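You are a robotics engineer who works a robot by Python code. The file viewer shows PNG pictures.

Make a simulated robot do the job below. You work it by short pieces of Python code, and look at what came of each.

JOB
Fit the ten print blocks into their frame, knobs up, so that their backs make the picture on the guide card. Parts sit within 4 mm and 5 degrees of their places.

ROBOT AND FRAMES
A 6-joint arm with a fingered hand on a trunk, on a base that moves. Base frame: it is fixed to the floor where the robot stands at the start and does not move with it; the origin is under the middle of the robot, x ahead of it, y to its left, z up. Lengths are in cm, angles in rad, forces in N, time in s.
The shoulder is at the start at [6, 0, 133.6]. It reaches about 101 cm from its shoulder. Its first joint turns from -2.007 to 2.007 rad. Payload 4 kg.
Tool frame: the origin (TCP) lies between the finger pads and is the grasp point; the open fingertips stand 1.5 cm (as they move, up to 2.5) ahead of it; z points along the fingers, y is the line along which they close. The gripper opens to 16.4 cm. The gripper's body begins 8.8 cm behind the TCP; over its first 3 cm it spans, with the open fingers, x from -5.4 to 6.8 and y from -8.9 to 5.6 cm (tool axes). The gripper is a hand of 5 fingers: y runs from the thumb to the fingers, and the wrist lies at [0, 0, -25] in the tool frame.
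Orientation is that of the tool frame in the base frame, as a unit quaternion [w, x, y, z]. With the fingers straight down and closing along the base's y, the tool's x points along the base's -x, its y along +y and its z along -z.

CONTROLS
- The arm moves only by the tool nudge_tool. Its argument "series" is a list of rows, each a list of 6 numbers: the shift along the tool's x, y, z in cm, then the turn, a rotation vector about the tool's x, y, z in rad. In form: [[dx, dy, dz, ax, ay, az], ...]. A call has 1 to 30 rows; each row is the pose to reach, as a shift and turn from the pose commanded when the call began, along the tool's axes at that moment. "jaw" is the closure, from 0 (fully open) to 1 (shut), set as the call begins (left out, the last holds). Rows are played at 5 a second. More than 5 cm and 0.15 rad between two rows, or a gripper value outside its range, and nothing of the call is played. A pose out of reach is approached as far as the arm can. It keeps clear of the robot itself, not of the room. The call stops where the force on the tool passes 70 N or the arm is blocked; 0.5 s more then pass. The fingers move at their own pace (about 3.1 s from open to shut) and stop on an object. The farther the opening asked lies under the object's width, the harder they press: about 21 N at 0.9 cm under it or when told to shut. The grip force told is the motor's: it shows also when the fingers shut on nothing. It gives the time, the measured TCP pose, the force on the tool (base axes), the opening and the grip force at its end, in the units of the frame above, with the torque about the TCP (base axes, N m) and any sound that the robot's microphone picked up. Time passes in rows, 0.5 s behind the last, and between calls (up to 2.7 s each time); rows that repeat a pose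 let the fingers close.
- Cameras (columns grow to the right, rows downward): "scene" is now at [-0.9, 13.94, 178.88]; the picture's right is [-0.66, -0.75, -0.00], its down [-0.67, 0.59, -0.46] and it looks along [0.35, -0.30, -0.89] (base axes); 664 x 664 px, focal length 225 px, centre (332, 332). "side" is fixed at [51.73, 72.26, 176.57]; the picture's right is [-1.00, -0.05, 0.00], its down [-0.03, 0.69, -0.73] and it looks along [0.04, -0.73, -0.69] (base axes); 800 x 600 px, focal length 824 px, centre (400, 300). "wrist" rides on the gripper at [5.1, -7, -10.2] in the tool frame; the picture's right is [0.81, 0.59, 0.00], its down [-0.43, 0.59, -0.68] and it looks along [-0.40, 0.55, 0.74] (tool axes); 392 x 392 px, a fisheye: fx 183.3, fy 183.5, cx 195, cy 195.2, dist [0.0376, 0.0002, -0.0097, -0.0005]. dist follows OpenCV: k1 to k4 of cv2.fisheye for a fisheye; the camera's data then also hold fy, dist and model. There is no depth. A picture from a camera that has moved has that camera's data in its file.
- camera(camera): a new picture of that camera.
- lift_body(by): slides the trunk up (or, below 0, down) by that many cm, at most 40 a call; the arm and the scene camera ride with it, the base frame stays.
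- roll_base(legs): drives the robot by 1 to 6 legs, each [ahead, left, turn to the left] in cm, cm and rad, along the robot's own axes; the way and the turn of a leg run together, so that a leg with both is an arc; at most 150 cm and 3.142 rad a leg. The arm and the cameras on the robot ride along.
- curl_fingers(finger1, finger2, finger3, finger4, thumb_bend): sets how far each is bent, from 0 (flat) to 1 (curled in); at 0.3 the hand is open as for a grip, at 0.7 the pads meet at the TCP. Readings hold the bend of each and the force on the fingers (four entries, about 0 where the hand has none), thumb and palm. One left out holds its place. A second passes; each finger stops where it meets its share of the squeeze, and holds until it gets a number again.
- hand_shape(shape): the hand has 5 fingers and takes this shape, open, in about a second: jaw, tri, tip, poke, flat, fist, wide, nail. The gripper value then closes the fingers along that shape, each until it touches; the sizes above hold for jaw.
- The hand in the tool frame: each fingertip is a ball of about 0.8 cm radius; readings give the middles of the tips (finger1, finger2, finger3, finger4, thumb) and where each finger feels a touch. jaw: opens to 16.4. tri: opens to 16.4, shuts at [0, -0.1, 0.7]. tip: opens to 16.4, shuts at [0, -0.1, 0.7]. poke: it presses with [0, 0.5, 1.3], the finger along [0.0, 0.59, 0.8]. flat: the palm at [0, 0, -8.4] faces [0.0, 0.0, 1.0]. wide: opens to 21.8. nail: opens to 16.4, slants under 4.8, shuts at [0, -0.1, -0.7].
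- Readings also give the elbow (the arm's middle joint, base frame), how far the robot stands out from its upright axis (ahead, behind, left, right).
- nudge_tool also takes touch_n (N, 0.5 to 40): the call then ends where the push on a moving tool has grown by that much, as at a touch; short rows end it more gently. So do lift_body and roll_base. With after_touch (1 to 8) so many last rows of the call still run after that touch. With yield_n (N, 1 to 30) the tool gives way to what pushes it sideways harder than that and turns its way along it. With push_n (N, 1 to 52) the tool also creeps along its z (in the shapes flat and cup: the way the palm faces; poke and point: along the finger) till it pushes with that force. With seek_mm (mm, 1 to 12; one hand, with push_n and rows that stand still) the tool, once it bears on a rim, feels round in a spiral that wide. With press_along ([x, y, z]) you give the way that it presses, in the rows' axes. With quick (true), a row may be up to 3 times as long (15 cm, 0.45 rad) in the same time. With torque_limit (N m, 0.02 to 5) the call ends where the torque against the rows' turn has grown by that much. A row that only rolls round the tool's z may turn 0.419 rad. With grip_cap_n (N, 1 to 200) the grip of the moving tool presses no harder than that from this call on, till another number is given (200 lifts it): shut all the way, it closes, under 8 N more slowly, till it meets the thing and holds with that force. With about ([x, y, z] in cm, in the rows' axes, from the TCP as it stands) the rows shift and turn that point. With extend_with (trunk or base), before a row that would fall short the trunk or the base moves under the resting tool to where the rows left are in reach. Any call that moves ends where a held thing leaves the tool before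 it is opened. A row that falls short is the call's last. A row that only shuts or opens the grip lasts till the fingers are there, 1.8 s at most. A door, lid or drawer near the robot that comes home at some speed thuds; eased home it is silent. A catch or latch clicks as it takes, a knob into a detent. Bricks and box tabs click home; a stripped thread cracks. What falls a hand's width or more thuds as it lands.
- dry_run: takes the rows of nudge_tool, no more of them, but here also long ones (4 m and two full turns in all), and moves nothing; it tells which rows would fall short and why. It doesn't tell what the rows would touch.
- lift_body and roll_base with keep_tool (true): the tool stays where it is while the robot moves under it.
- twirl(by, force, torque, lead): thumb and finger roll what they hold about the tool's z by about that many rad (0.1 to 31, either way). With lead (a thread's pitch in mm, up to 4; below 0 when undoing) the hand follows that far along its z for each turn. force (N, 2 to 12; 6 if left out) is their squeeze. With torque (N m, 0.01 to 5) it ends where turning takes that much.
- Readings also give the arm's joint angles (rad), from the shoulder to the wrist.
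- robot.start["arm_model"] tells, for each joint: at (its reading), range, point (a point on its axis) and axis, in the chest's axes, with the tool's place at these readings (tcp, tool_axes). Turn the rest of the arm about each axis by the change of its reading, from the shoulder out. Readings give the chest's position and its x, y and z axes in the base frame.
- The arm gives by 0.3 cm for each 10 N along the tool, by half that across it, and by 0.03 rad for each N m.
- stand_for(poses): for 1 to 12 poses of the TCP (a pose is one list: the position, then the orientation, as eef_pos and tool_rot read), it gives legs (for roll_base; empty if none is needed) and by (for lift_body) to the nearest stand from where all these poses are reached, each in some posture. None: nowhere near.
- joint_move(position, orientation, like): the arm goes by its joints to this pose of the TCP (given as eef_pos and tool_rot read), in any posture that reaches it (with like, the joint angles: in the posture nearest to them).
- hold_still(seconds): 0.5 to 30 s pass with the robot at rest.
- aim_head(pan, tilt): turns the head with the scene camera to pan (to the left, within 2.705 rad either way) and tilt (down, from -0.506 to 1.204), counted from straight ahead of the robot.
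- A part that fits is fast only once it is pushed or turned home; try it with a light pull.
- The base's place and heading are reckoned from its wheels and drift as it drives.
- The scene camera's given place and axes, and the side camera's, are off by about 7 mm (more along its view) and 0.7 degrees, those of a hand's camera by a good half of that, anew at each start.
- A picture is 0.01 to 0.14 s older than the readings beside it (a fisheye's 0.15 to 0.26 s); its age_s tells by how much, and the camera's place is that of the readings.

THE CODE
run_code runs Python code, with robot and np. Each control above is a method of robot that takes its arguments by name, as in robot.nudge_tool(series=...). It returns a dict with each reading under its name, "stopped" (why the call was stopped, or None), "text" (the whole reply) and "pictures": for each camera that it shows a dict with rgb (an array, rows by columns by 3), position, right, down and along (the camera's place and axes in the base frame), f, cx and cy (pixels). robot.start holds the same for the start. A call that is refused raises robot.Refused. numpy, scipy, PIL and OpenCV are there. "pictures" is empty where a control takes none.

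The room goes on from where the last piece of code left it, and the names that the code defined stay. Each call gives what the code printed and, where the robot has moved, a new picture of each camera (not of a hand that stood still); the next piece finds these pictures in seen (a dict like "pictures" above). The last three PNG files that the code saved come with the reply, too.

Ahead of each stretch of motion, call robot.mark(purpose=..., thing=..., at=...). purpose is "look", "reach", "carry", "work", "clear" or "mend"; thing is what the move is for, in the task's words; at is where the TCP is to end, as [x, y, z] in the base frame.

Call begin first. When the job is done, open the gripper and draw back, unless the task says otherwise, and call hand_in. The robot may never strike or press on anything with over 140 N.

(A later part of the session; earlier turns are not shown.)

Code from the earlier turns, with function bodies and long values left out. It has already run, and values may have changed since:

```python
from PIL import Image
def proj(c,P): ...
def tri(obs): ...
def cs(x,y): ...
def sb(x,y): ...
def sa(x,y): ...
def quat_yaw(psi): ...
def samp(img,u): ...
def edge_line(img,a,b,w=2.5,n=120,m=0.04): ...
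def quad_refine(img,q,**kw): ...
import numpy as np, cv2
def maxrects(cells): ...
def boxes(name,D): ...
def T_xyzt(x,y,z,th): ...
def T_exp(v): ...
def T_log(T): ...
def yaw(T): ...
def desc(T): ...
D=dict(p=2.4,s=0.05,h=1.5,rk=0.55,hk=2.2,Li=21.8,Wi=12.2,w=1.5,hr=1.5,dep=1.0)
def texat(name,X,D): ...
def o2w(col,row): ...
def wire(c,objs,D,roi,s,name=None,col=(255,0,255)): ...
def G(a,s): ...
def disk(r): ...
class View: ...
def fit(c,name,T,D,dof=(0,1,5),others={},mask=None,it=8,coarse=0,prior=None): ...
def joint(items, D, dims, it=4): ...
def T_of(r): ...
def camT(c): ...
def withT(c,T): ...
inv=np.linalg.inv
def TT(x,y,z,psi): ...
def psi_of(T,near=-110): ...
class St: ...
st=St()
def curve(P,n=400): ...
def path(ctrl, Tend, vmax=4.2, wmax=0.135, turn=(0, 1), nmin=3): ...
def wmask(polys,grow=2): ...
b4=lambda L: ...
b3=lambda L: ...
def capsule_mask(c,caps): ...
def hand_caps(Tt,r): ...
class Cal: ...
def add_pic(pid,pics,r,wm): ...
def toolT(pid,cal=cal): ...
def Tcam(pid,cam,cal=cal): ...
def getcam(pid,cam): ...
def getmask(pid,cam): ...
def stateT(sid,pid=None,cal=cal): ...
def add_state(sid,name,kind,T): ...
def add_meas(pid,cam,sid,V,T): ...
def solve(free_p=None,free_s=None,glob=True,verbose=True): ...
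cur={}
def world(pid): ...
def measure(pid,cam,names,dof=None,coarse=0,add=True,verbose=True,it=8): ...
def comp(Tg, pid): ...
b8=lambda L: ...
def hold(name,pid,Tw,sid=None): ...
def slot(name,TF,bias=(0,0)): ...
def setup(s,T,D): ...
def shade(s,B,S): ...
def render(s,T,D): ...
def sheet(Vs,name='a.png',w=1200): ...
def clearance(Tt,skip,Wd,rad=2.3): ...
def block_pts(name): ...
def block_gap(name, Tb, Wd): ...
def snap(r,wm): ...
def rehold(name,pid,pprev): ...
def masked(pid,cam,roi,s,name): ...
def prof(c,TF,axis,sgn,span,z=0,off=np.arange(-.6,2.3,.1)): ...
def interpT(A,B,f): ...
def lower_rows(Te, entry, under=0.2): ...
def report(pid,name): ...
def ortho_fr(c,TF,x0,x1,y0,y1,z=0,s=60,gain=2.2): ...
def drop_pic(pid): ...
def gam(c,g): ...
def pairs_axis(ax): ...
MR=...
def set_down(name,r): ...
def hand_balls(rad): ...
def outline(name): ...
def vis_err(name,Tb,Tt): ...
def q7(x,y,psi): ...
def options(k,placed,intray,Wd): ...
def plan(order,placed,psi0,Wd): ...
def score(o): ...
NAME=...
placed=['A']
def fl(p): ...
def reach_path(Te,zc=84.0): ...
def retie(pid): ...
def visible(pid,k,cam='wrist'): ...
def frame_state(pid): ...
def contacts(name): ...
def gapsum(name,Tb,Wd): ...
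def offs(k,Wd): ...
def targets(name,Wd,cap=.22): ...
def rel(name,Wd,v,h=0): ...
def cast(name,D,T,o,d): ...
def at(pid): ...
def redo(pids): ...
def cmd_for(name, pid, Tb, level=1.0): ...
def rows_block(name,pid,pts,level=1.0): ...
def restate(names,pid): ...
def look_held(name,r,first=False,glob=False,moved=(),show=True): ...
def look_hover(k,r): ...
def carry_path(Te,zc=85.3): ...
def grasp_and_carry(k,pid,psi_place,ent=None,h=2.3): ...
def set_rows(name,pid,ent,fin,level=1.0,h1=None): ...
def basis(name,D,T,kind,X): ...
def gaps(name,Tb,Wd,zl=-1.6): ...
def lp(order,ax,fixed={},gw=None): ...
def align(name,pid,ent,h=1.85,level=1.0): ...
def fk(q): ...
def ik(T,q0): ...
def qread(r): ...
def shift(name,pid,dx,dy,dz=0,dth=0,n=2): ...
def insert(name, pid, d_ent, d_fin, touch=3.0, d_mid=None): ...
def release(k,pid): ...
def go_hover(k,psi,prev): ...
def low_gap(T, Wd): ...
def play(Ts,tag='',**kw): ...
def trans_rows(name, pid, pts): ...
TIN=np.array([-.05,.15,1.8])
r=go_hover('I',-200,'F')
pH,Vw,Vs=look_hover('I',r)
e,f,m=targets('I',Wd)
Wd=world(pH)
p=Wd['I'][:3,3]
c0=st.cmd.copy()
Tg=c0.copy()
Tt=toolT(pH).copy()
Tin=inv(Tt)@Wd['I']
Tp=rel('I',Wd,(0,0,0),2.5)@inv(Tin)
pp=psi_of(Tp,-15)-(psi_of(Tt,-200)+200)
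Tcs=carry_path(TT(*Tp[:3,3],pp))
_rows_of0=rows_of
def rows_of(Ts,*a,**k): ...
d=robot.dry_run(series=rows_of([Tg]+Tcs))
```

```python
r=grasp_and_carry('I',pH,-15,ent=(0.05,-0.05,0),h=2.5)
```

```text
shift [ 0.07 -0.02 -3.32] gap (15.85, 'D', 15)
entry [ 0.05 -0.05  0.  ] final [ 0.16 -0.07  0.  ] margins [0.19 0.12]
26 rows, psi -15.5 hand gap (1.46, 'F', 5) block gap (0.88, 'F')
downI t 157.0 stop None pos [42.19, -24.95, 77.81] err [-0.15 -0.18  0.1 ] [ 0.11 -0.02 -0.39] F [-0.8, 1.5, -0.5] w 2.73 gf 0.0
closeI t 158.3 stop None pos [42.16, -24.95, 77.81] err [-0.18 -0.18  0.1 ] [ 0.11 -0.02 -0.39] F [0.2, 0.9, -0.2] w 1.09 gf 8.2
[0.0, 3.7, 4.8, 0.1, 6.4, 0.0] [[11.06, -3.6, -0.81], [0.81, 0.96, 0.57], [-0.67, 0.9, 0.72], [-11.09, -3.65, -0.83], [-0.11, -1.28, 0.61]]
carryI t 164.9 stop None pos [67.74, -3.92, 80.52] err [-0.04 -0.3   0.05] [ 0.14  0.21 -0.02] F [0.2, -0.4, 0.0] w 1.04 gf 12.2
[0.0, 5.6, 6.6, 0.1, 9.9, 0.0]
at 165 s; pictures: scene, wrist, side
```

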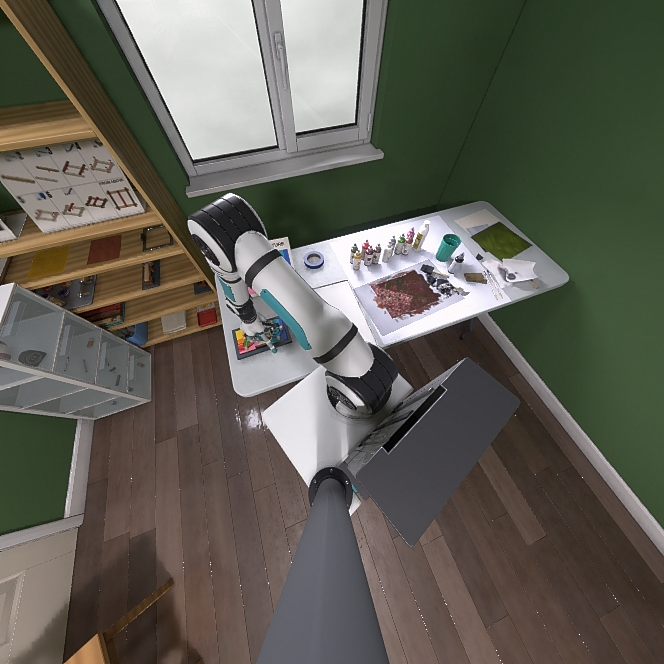

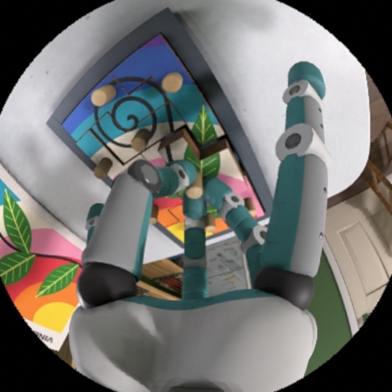

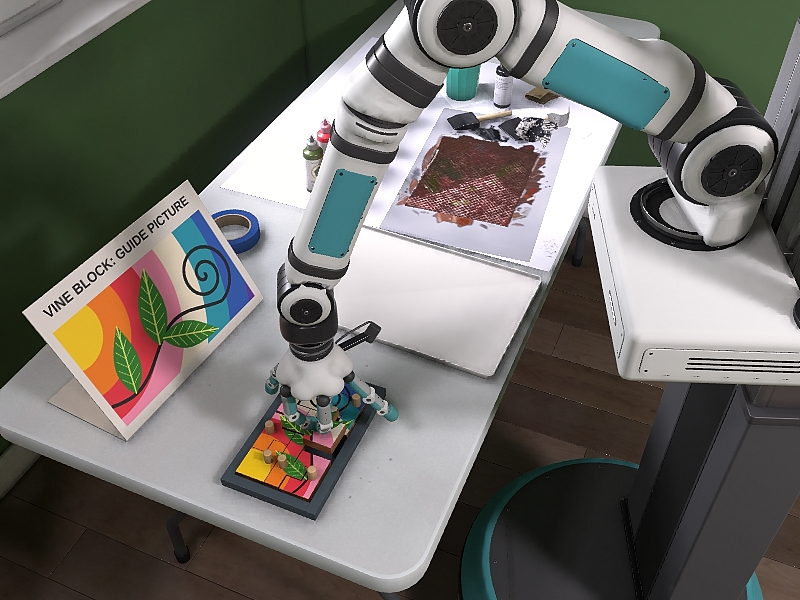

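```python
pid,Vw,Vs=look_held('I',r,first=True)
```

```text
chi [('w', 'Ih43', 0.4), ('w', 'FR0', 0.5), ('w', 'As42', 0.6), ('w', 'Cs42', 1.5), ('w', 'Gs42', 1.4), ('w', 'Js42', 0.6), ('w', 'Ds42', 0.6), ('w', 'Es42', 0.6), ('w', 'Bs42', 0.5), ('s', 'FR0', 0.4), ('s', 'As42', 0.4), ('s', 'Cs42', 0.5), ('s', 'Hs42', 0.3), ('s', 'Gs42', 0.7), ('s', 'Js42', 0.3), ('s', 'Fs42', 0.3), ('s', 'Ih43', 0.5)] noise [-0.098  0.07  -0.007 -0.001  0.001  0.   ]
tool [ 67.91  -3.85  80.44 164.45  -0.05   0.01] cmd [ 67.78  -3.62  80.47 164.5    0.     0.  ]
in tool [  0.07   0.07   1.85 -83.98  -1.13   0.4 ] vs slot [ 0.31  0.04  2.42 -1.32 -0.5   1.14]
wrist only [ 0.31  0.04  2.41 -1.28 -0.46  1.24] sd [0.012 0.01  0.02  0.004 0.004 0.002] n 3110 1181 frame [  70.19   -4.3    75.72 -110.25    0.     -0.  ]
gaps {'L:G': 0.44, 'far:H': 0.1, 'far:F': 0.22, 'R:E': -0.08, 'near:J': 0.1, 'near:W': 0.06, 'R:J': -0.11}
   A vs slot [-0.04  0.08 -0.09]
   C vs slot [-0.1   0.07 -0.06]
   H vs slot [-0.01  0.12 -0.48]
   G vs slot [-0.1   0.06 -0.06]
   J vs slot [ 0.07 -0.08 -0.15]
   D vs slot [ 0.07 -0.19 -0.48]
   E vs slot [ 0.17 -0.15 -0.19]
   B vs slot [ 0.16  0.07 -0.14]
   F vs slot [ 0.15  0.15 -0.09]
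at 165 s; pictures: a.png
```

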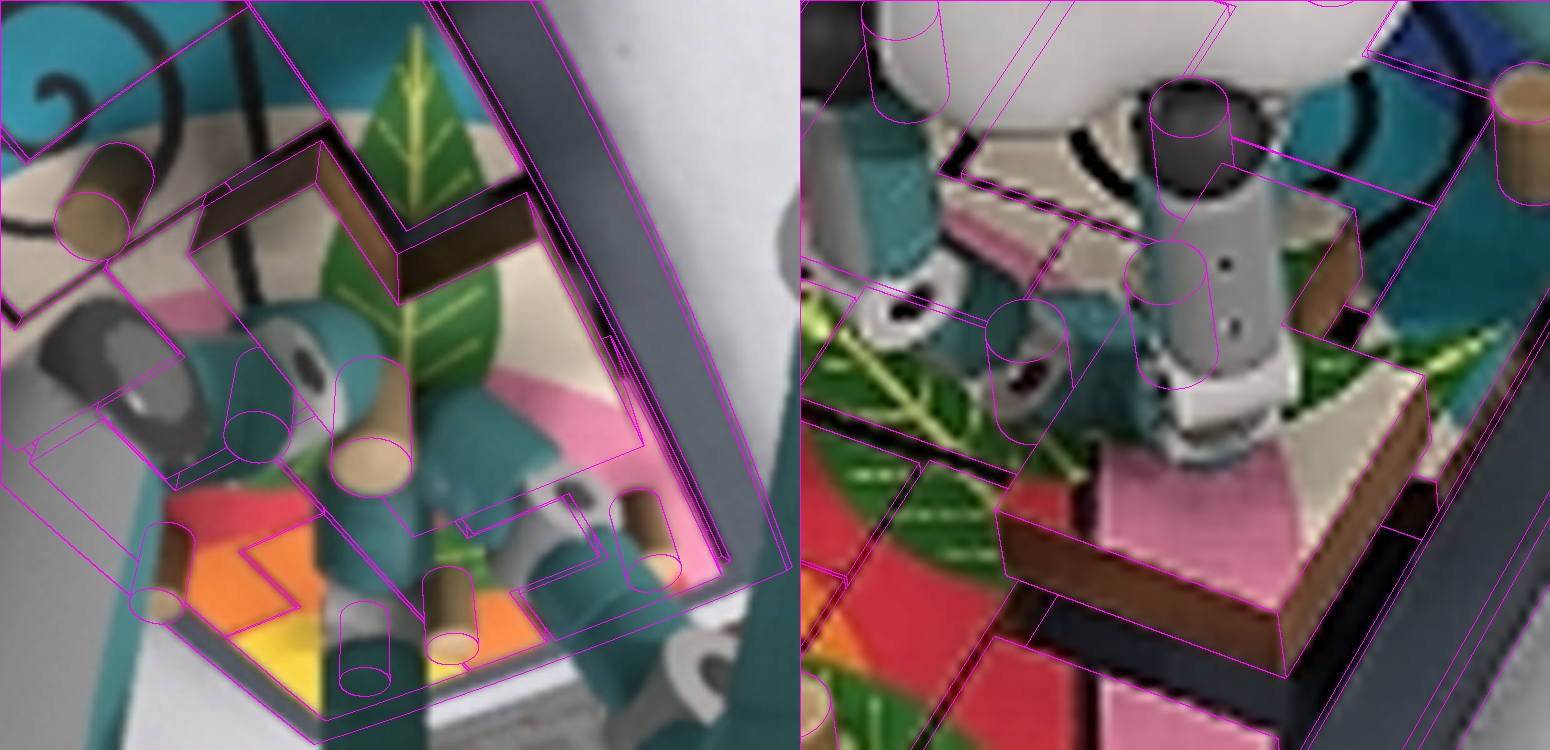

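```python
r=align('I',pid,(0.0,0.0,0),1.87,level=0.0)
```

```text
move [ 0.11  0.31 -0.55] [0.   0.   1.32]
alignI t 165.9 stop None pos [67.83, -3.51, 79.95] err [-0.06 -0.2   0.03] [-0.07  0.36 -0.18] F [0.7, -0.4, -0.7] w 1.04 gf 12.0
at 166 s; pictures: scene, wrist, side
```

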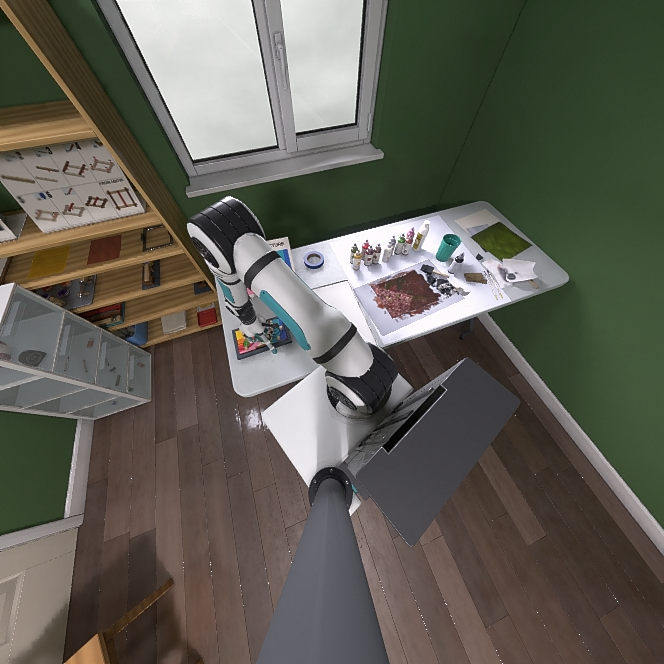

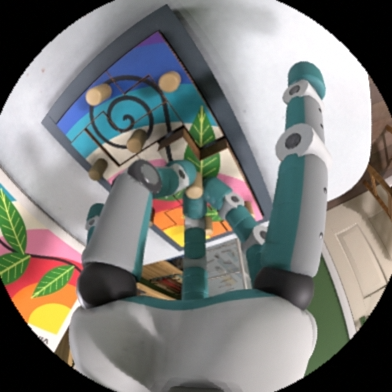

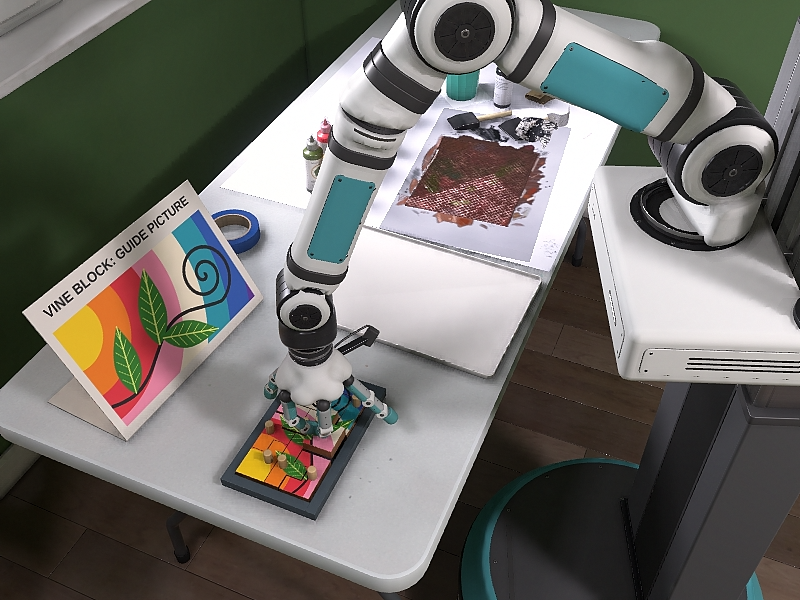

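```python
pid,Vw,Vs=look_held('I',r)
```

```text
chi [('w', 'Ih44', 1.2), ('w', 'FR0', 0.6), ('w', 'As42', 1.0), ('w', 'Cs42', 1.6), ('w', 'Gs42', 1.3), ('w', 'Js42', 0.6), ('w', 'Ds42', 0.8), ('w', 'Es42', 0.5), ('w', 'Bs42', 0.6), ('s', 'FR0', 0.4), ('s', 'As42', 0.4), ('s', 'Cs42', 0.4), ('s', 'Hs42', 0.3), ('s', 'Gs42', 0.7), ('s', 'Js42', 0.3), ('s', 'Ih44', 1.3)] noise [ 0.036 -0.024 -0.01  -0.     0.002  0.005]
tool [ 67.89  -3.6   79.89 165.33  -0.31  -0.17] cmd [ 67.89  -3.31  79.92 165.82   0.     0.  ]
in tool [  0.03   0.11   1.87 -84.08  -0.94   0.04] vs slot [ 0.04 -0.05  1.85 -0.33 -0.4   1.16]
wrist only [ 0.08 -0.08  1.86 -0.3  -0.18  1.2 ] sd [0.013 0.012 0.022 0.005 0.005 0.002] n 3082 1151 frame [  70.19   -4.3    75.72 -110.25    0.     -0.  ]
gaps {'L:G': 0.23, 'far:H': 0.24, 'far:F': 0.32, 'R:E': 0.2, 'near:J': 0.07, 'near:W': -0.01, 'R:J': 0.13}
   A vs slot [-0.04  0.08 -0.09]
   C vs slot [-0.1   0.07 -0.06]
   H vs slot [-0.01  0.12 -0.48]
   G vs slot [-0.1   0.06 -0.06]
   J vs slot [ 0.07 -0.08 -0.15]
   D vs slot [ 0.07 -0.19 -0.48]
   E vs slot [ 0.17 -0.15 -0.19]
   B vs slot [ 0.16  0.07 -0.14]
   F vs slot [ 0.15  0.15 -0.09]
at 166 s; pictures: a.png
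```

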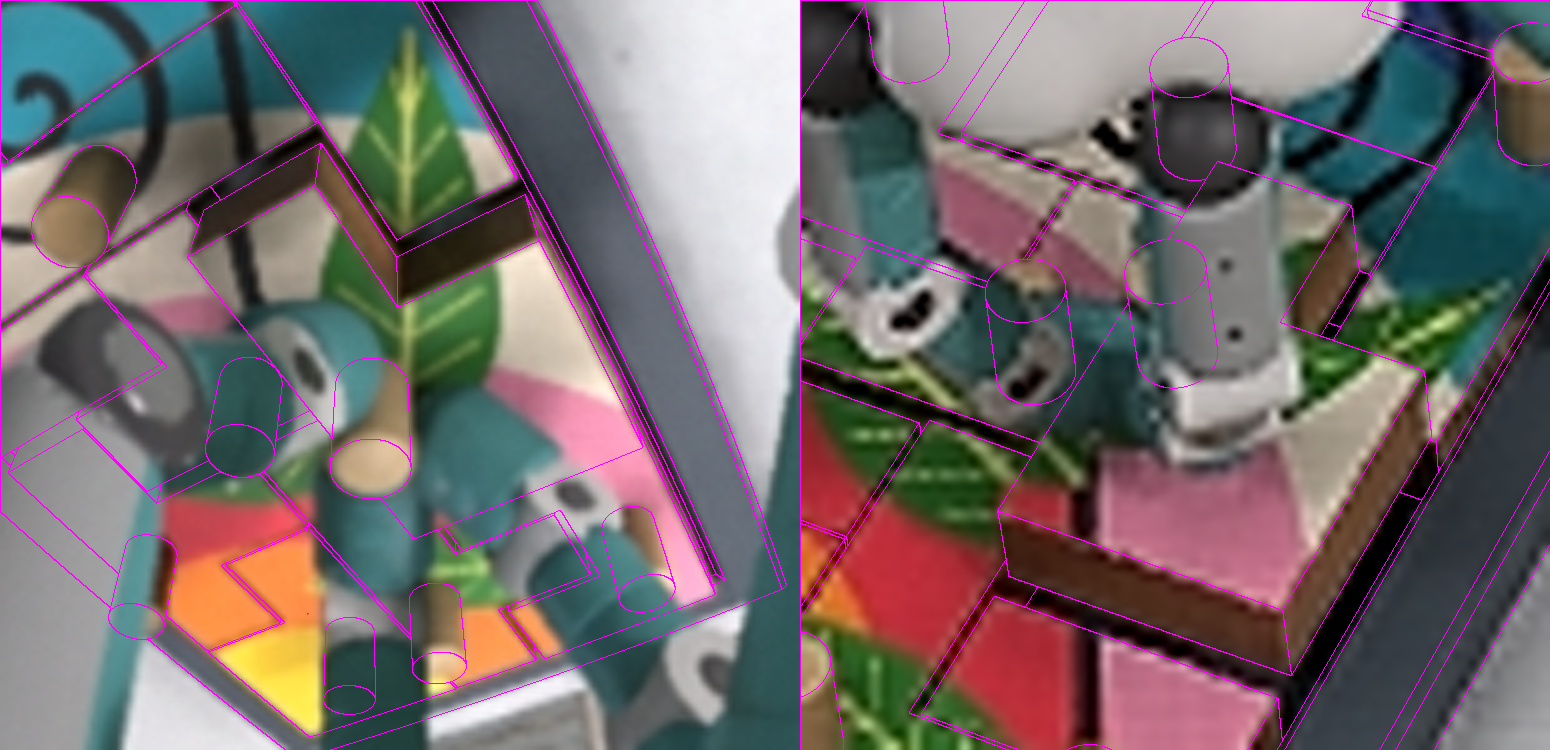

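```python
r=insert('I',pid,(-0.06,0.12),(-0.04,0.12),touch=3.5,d_mid=(-0.06,0.22))
print(r['stopped'],r['force'],r['ft_torque'],r['eef_pos'],r['finger forces'])
```

```text
insertI t 168.2 stop None pos [68.0, -3.63, 78.11] err [-0.01 -0.31  0.02] [-0.07  0.36 -0.18] F [-0.8, 0.9, -0.1] w 1.04 gf 11.7
None [-0.8, 0.9, -0.1] [0.02, 0.02, 0.02] [68.0, -3.63, 78.11] [0.0, 5.8, 6.9, 0.1, 9.8, 0.0]
at 168 s; pictures: scene, wrist, side
```

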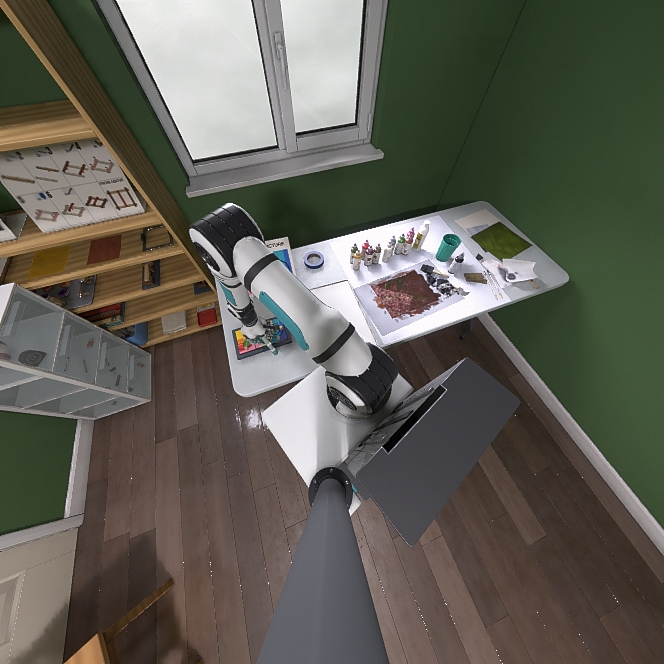

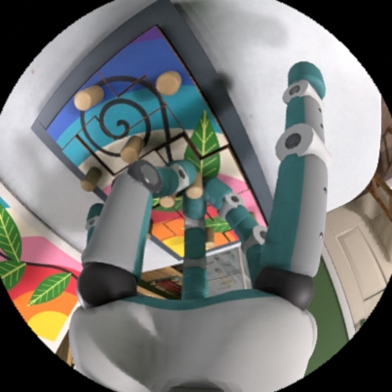

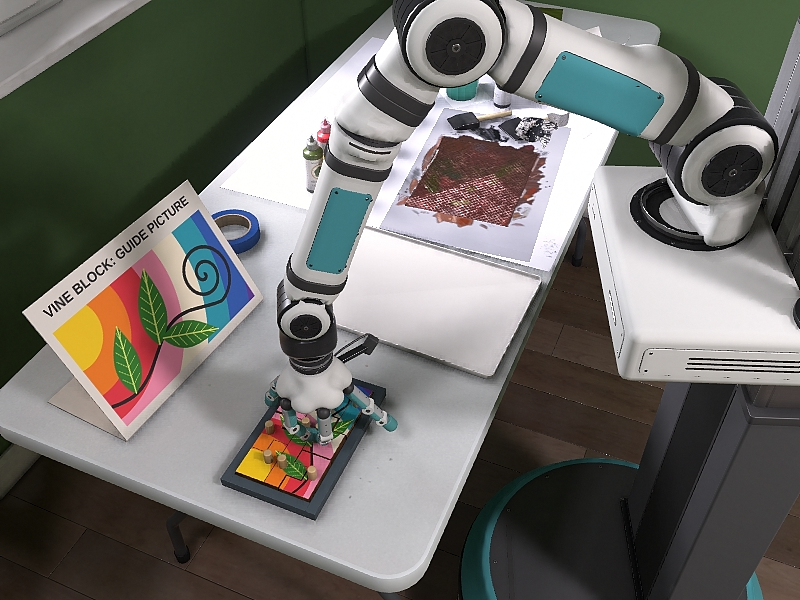

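```python
pid,Vw,Vs=look_held('I',r,moved=['G','H','J','E','F'])
```

```text
chi [('w', 'Ih45', 1.3), ('w', 'FR0', 0.8), ('w', 'As42', 0.9), ('w', 'Cs42', 0.8), ('w', 'Hs45', 0.7), ('w', 'Gs45', 0.9), ('w', 'Js45', 0.5), ('w', 'Ds42', 0.9), ('w', 'Es45', 0.5), ('w', 'Bs42', 0.7), ('s', 'FR0', 0.4), ('s', 'As42', 0.5), ('s', 'Cs42', 0.4), ('s', 'Hs45', 0.4), ('s', 'Gs45', 0.6), ('s', 'Js45', 0.6), ('s', 'Ih45', 1.3)] noise [-0.075 -0.033  0.038  0.001  0.003  0.001]
tool [ 68.04  -3.58  78.18 165.56  -0.18  -0.21] cmd [ 68.01  -3.32  78.09 165.82   0.     0.  ]
in tool [  0.07   0.07   1.82 -83.79  -0.47   0.01] vs slot [ 0.02  0.06  0.19 -0.4  -0.32  0.57]
wrist only [ 0.07  0.04  0.22 -0.21 -0.3   0.76] sd [0.013 0.012 0.022 0.005 0.005 0.002] n 2801 972 frame [  70.19   -4.3    75.72 -110.25    0.     -0.  ]
gaps {'L:G': 0.22, 'far:H': 0.16, 'far:F': 0.2, 'R:E': 0.21, 'near:J': 0.21, 'near:W': 0.11, 'R:J': 0.14}
   A vs slot [-0.04  0.08 -0.09]
   C vs slot [-0.1   0.07 -0.06]
   H vs slot [-0.02  0.13 -0.11]
   G vs slot [-0.11  0.05 -0.1 ]
   J vs slot [ 0.06 -0.1  -0.1 ]
   D vs slot [ 0.07 -0.19 -0.48]
   E vs slot [ 0.15 -0.16 -0.22]
   B vs slot [ 0.16  0.07 -0.14]
   F vs slot [ 0.15  0.15 -0.09]
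at 168 s; pictures: a.png
```

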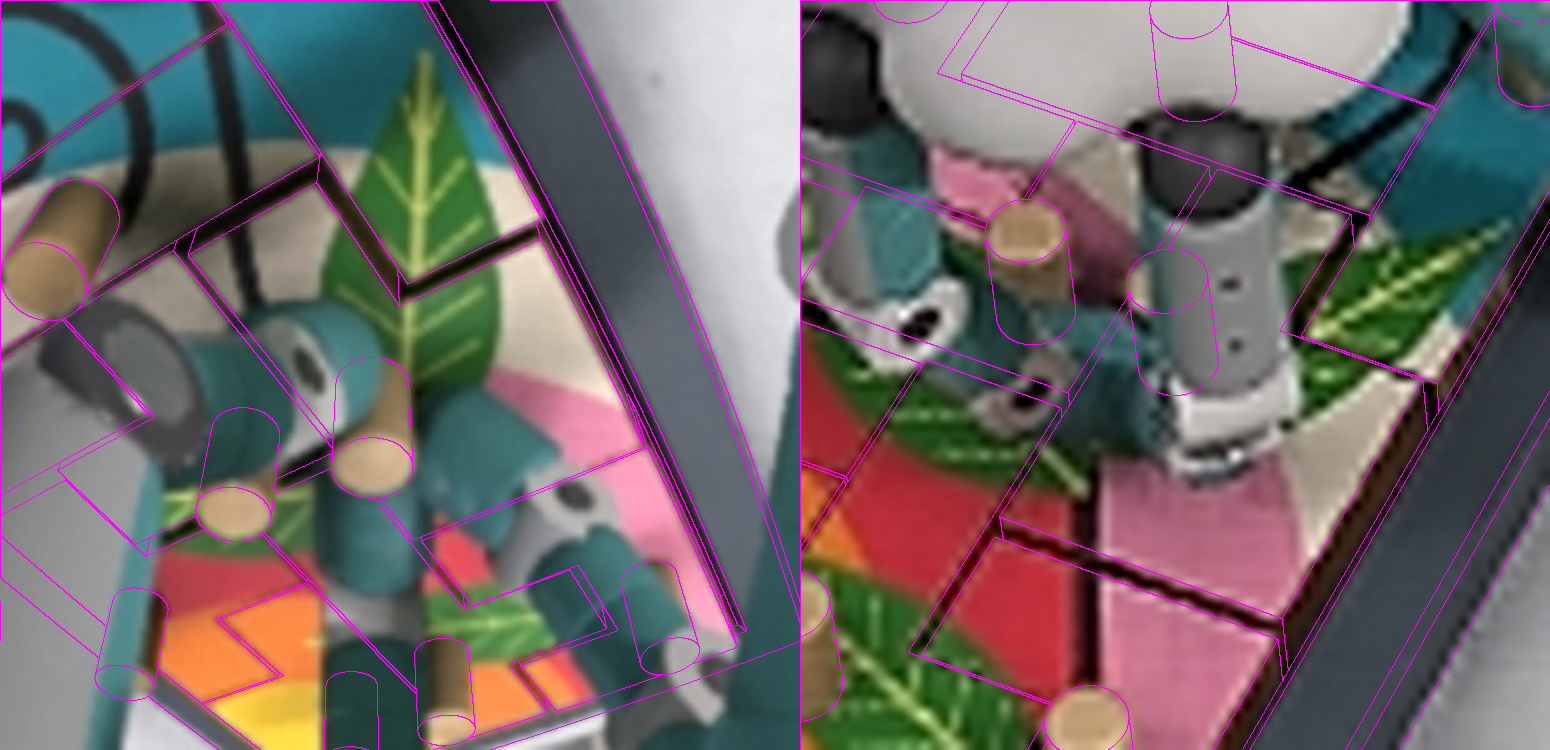

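```python
Ts=[]
for dz in (.12,.22):
    T=st.cmd.copy(); T[2,3]-=dz; Ts.append(T)
robot.mark(purpose='carry',thing=NAME['I'],at=fl(Ts[-1][:3,3]))
r=play(Ts,'seatI',touch_n=3.0); print(r['force'])
```

```text
seatI t 169.4 stop stopped in row 2: the force on the tool changed by as much as was asked; the commanded pose now lies on the row's line, as far along as the tool got pos [68.03, -3.37, 78.09] err [0. 0. 0.] [0. 0. 0.] F [-0.1, -0.1, 0.9] w 1.05 gf 11.4
[-0.1, -0.1, 0.9]
at 169 s; pictures: scene, wrist, side
```

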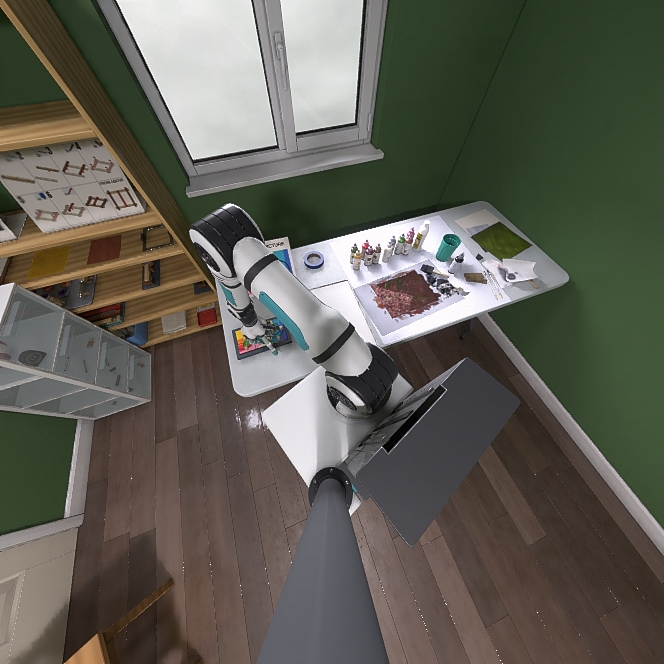

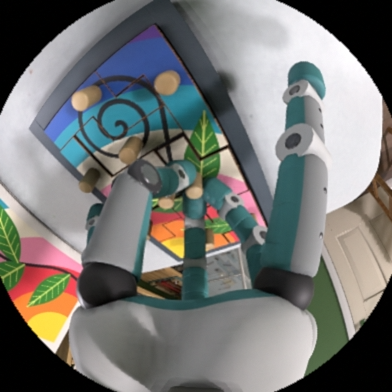

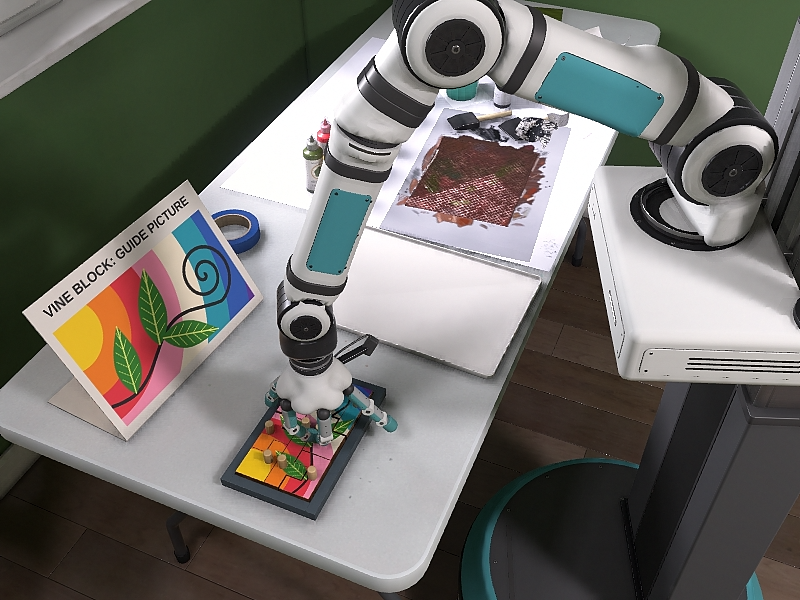

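```python
pid,Vw,Vs=look_held('I',r)
Wd=world(pid)
for rad in (1.3,1.8,2.0,2.15,2.3): print(rad,clearance(toolT(pid),'I',Wd,rad))
```

```text
chi [('w', 'Ih46', 0.6), ('w', 'FR0', 1.1), ('w', 'As42', 1.0), ('w', 'Cs42', 1.3), ('w', 'Hs45', 0.7), ('w', 'Gs45', 1.3), ('w', 'Js45', 0.5), ('w', 'Ds42', 1.0), ('w', 'Es45', 0.4), ('w', 'Bs42', 0.9), ('s', 'FR0', 0.3), ('s', 'As42', 0.5), ('s', 'Cs42', 0.4), ('s', 'Hs45', 0.4), ('s', 'Gs45', 0.7), ('s', 'Js45', 0.7), ('s', 'Ih46', 0.8)] noise [ 0.033 -0.124 -0.053  0.001  0.001 -0.   ]
tool [ 68.05  -3.52  77.96 165.57  -0.21  -0.12] cmd [ 68.03  -3.37  78.09 165.64  -0.36  -0.07]
in tool [  0.06   0.06   1.76 -83.36   0.1   -0.57] vs slot [-0.04  0.05  0.03 -0.82  0.4   0.11]
wrist only [ 0.01  0.03  0.03 -0.66  0.51  0.12] sd [0.012 0.011 0.02  0.005 0.004 0.002] n 2733 916 frame [  70.19   -4.3    75.72 -110.25    0.     -0.  ]
gaps {'L:G': 0.11, 'far:H': 0.12, 'far:F': 0.18, 'R:E': 0.28, 'near:J': 0.19, 'near:W': 0.11, 'R:J': 0.23}
   A vs slot [-0.04  0.08 -0.09]
   C vs slot [-0.1   0.07 -0.06]
   H vs slot [-0.02  0.13 -0.11]
   G vs slot [-0.11  0.05 -0.1 ]
   J vs slot [ 0.06 -0.1  -0.1 ]
   D vs slot [ 0.07 -0.19 -0.48]
   E vs slot [ 0.15 -0.16 -0.22]
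   B vs slot [ 0.16  0.07 -0.14]
   F vs slot [ 0.15  0.15 -0.09]
1.3 (0.74, 'F', 5)
1.8 (0.85, 'F', 5)
2.0 (0.87, 'E', 12)
2.15 (0.77, 'E', 12)
2.3 (0.69, 'E', 12)
at 169 s; pictures: a.png
```

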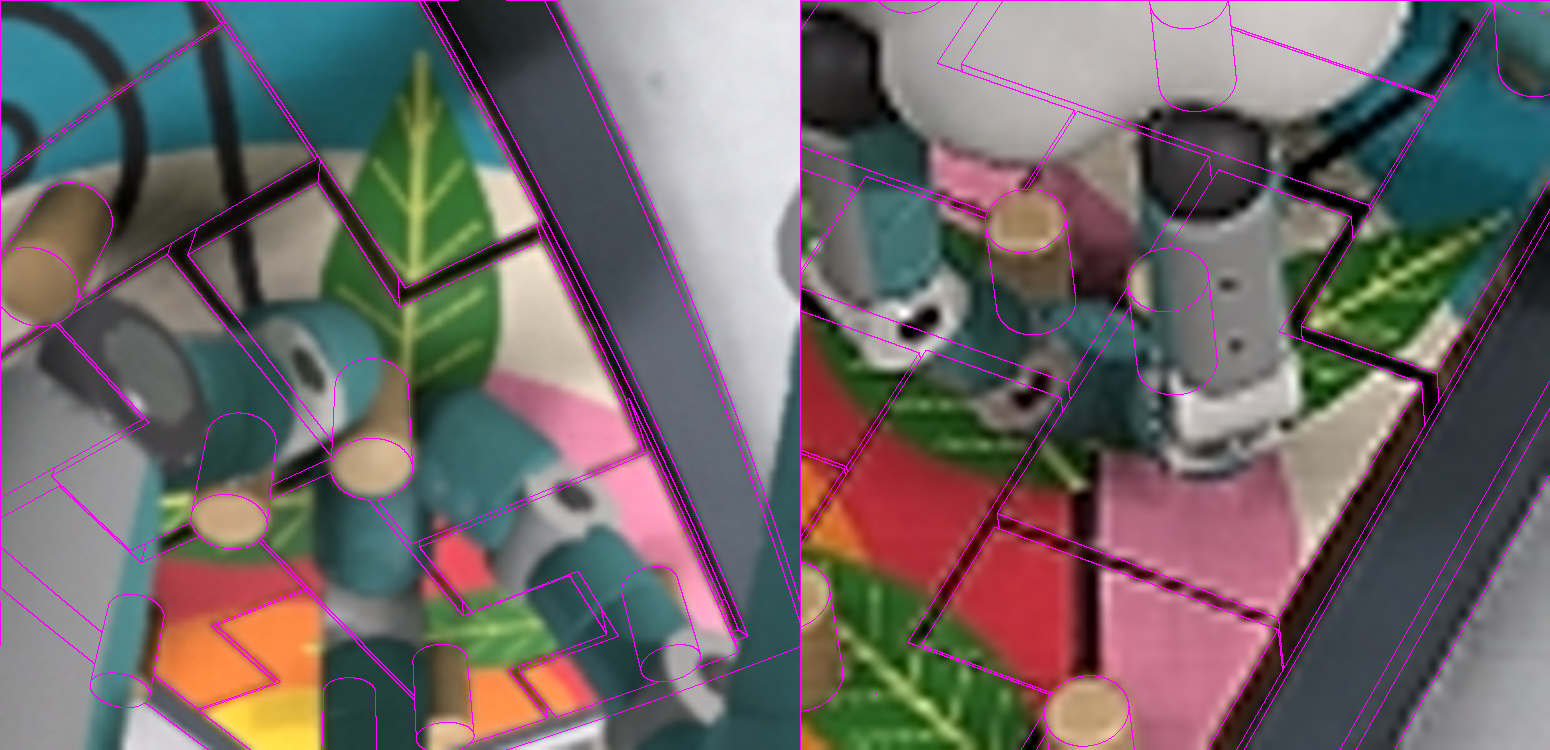

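```python
release('I',pid)
s=st.cmd[:3,3].copy(); psi=psi_of(st.cmd,-15); Wd=world(pid)
T1=TT(s[0],s[1],s[2]+6,psi); Tend=TT(57,-17,95,psi)
Tup=[interpT(st.cmd,T1,f) for f in (.18,.5,.82,1)]
c0=st.cmd; st.cmd=T1; Tback=path([np.array([s[0]-.5,s[1]-.6,89.]),np.array([61,-12,94.])],Tend,vmax=2.2); st.cmd=c0
print(len(Tback),min(clearance(T,None,Wd,6.0) for T in Tback), min(clearance(T,'I',Wd,1.9) for T in Tup))
d=robot.dry_run(series=rows_of(Tup+Tback)); print(d['text']); assert 'every row is in reach' in d['text']
robot.mark(purpose='clear',thing=NAME['I'],at=fl(Tend[:3,3]))
r=play(Tup,'rise'); assert r['stopped'] is None
r=play(Tback,'back',jaw=0.0)
```

```text
openI t 170.9 stop None pos [68.03, -3.37, 78.06] err [ 0.    0.   -0.03] [0. 0. 0.] F [0.8, 0.7, 0.1] w 2.2 gf 0.1
12 (5.31, 'E', 10) (0.9, 'F', 5)
every row is in reach
fingertips at the last pose, as now bent (base frame): [[45.7, -17.7, 95.5], [56.2, -15.3, 94.3], [58.3, -15.8, 94.4], [66.6, -23.1, 95.8], [56.4, -18.9, 94.3]]
rise t 172.1 stop None pos [67.9, -3.52, 84.11] err [-0.15 -0.    0.15] [ 0.33 -0.16  0.06] F [-0.1, -1.6, -0.5] w 2.16 gf 0.1
back t 175.0 stop None pos [56.92, -16.92, 95.05] err [-0.08  0.08  0.05] [ 0.33 -0.16  0.18] F [0.3, -0.1, -0.2] w 16.42 gf 0.1
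at 175 s; pictures: scene, wrist, side
```

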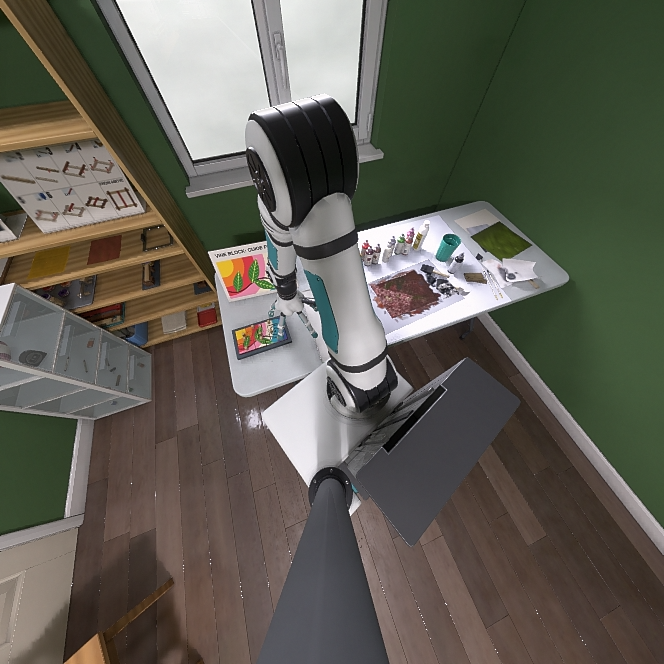

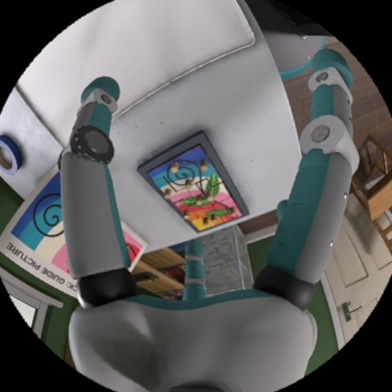

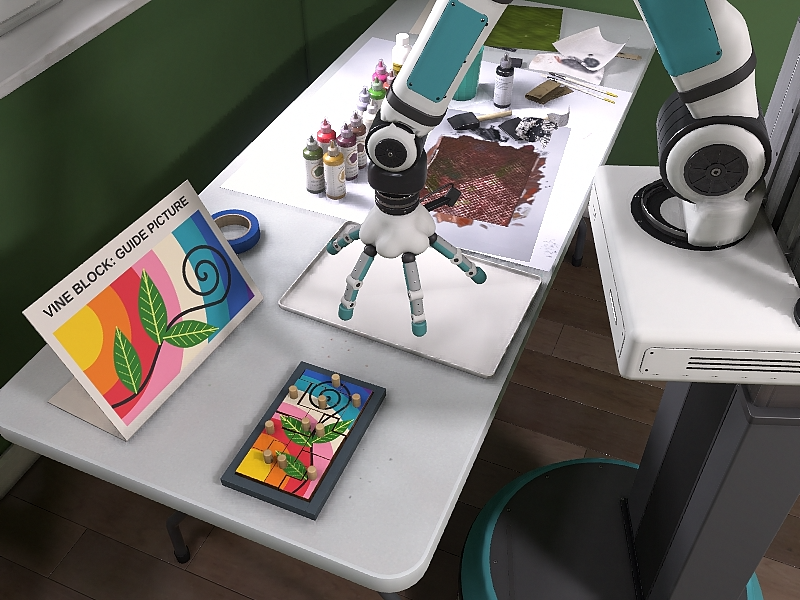

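```python
pid=snap(r,MR); restate(placed,pid)
Vs=measure(pid,'side',['FR']+list(placed),coarse=1,it=6); solve([pid],[cur[j] for j in placed],glob=False)
_=measure(pid,'side',placed,verbose=False,it=5); solve([pid],[cur[j] for j in placed],glob=False)
frame_state(pid); Wd=world(pid)
print({k:round(float(np.hypot(*offs(k,Wd)[:2])),2) for k in placed})
cs_=getcam(pid,'side')
b=ortho_fr(cs_,Wd['FR'],-13.5,13.5,-8,8,z=.45,s=36,gain=1.3)
src=np.float32([[52,333],[197,207],[255,295],[121,420]]); Hh=b.shape[0]; Ww=b.shape[1]
card=cv2.warpPerspective(seen['side']['rgb'],cv2.getPerspectiveTransform(src,np.float32([[97,72],[Ww-97,72],[Ww-97,Hh-72],[97,Hh-72]])),(Ww,Hh),flags=cv2.INTER_CUBIC)
Image.fromarray(np.concatenate([b,card],0)).save('a.png')
s0=robot.start['pictures']['side']['rgb']; Image.fromarray(np.concatenate([s0,seen['side']['rgb']],1)).save('b.png')
u=proj(cs_,Wd['FR'][:3,3]).astype(int); Image.fromarray(wire(cs_,Wd,D,(u[0]-90,u[1]-80,u[0]+90,u[1]+90),6)).save('c.png')
```

```text
47 side FR [  70.18   -4.3    75.72 -110.29    0.      0.  ] d [-0.01 -0.    0.  ] -0.03 rms 2.7 n 7803
47 side A [  75.03    1.64   76.17 -110.27    0.      0.  ] d [-0. -0.  0.] 0.07 rms 3.8 n 1713
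47 side C [  75.63   -3.63   76.17 -110.3     0.      0.  ] d [0. 0. 0.] 0.02 rms 4.1 n 1325
47 side H [  72.81    2.42   76.17 -110.52    0.      0.  ] d [ 0.   -0.01  0.  ] -0.16 rms 4.1 n 1864
47 side G [  68.27    4.19   76.17 -110.27    0.      0.  ] d [ 0.01 -0.02  0.  ] 0.08 rms 3.4 n 1962
47 side J [  63.08   -9.43   76.17 -110.37    0.      0.  ] d [ 0.   -0.02  0.  ] -0.01 rms 3.7 n 1622
47 side D [  66.67  -13.3    76.17 -110.74    0.      0.  ] d [ 0. -0.  0.] -0.01 rms 3.6 n 1440
47 side E [  68.32   -8.9    76.17 -110.39    0.      0.  ] d [-0.   -0.02  0.  ] 0.09 rms 4.9 n 1279
47 side B [  73.04  -10.63   76.17 -110.36    0.      0.  ] d [ 0. -0.  0.] 0.04 rms 4.3 n 1283
47 side F [  70.28   -4.49   76.17 -110.23    0.      0.  ] d [ 0.   -0.01  0.  ] 0.11 rms 5.0 n 1075
47 side I [  68.02   -3.46   76.17 -111.27    0.      0.  ] d [ 0.01 -0.02  0.  ] -0.2 rms 4.2 n 1676
   A vs slot [-0.04  0.09 -0.09]
   C vs slot [-0.1   0.07 -0.06]
   H vs slot [-0.01  0.14 -0.25]
   G vs slot [-0.1   0.06 -0.04]
   J vs slot [ 0.08 -0.09 -0.12]
   D vs slot [ 0.07 -0.19 -0.46]
   E vs slot [ 0.17 -0.16 -0.12]
   B vs slot [ 0.16  0.07 -0.18]
   F vs slot [0.15 0.15 0.03]
   I vs slot [-0.02  0.07 -1.07]
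{'A': 0.09, 'C': 0.13, 'H': 0.14, 'G': 0.12, 'J': 0.12, 'D': 0.2, 'E': 0.23, 'B': 0.17, 'F': 0.21, 'I': 0.08}
at 175 s; pictures: a.png, b.png, c.png
```

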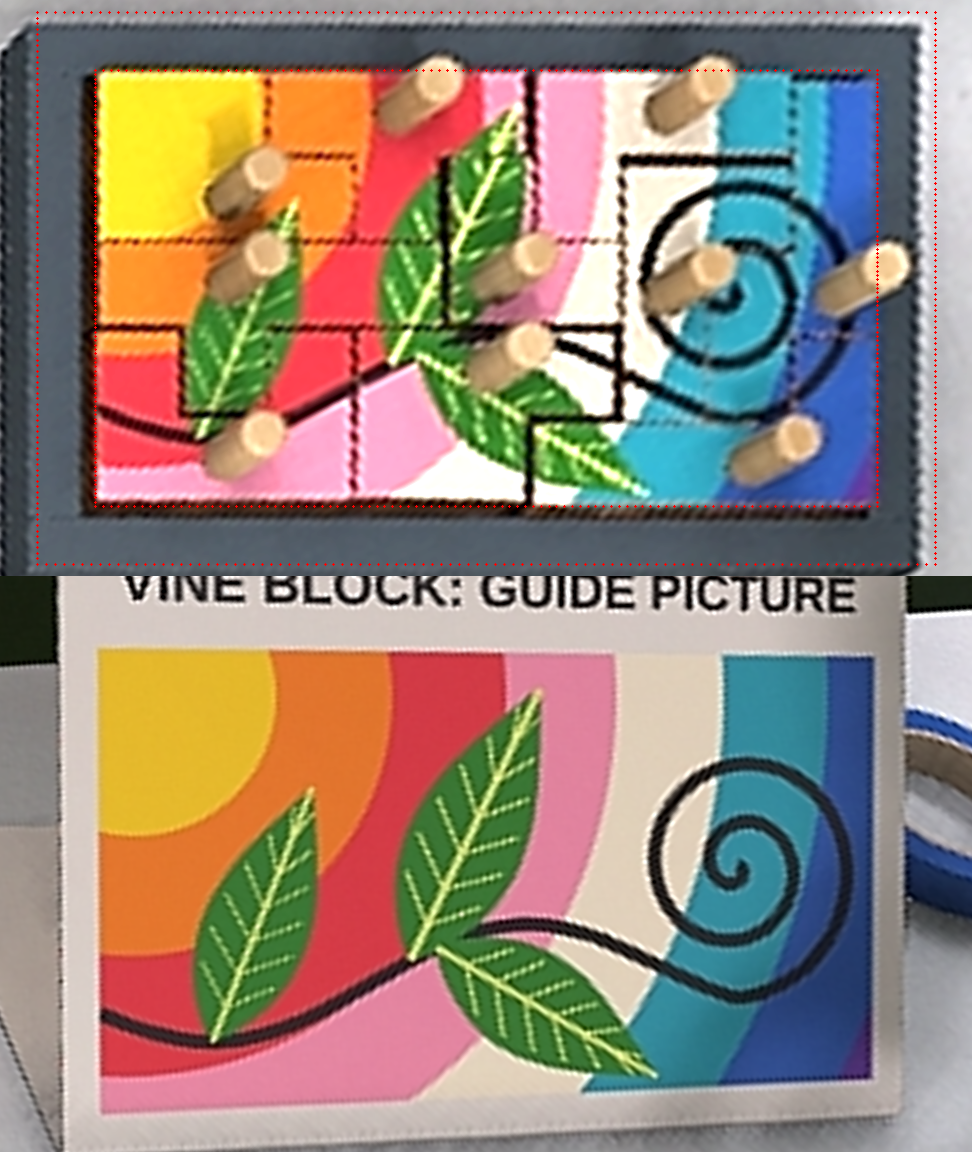

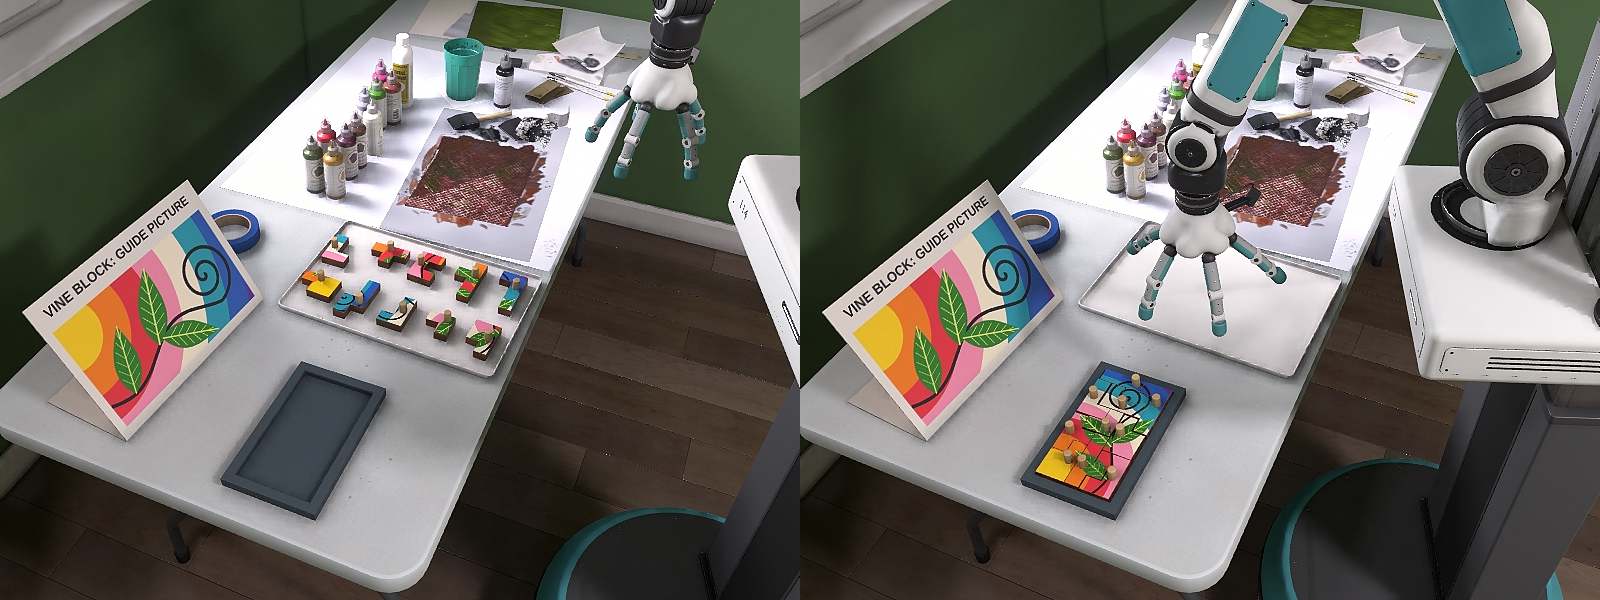

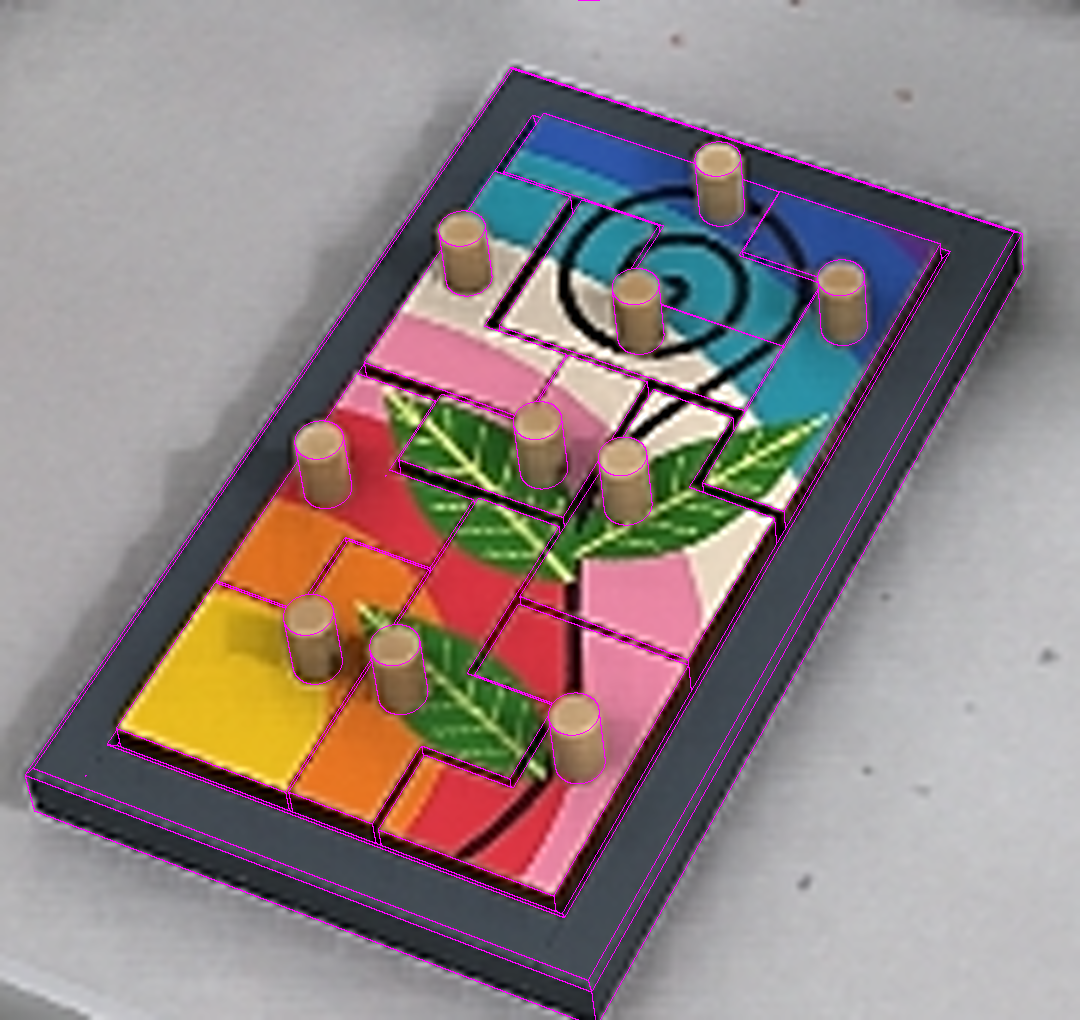

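Request:
hand_in()

```text
Handed in.
```

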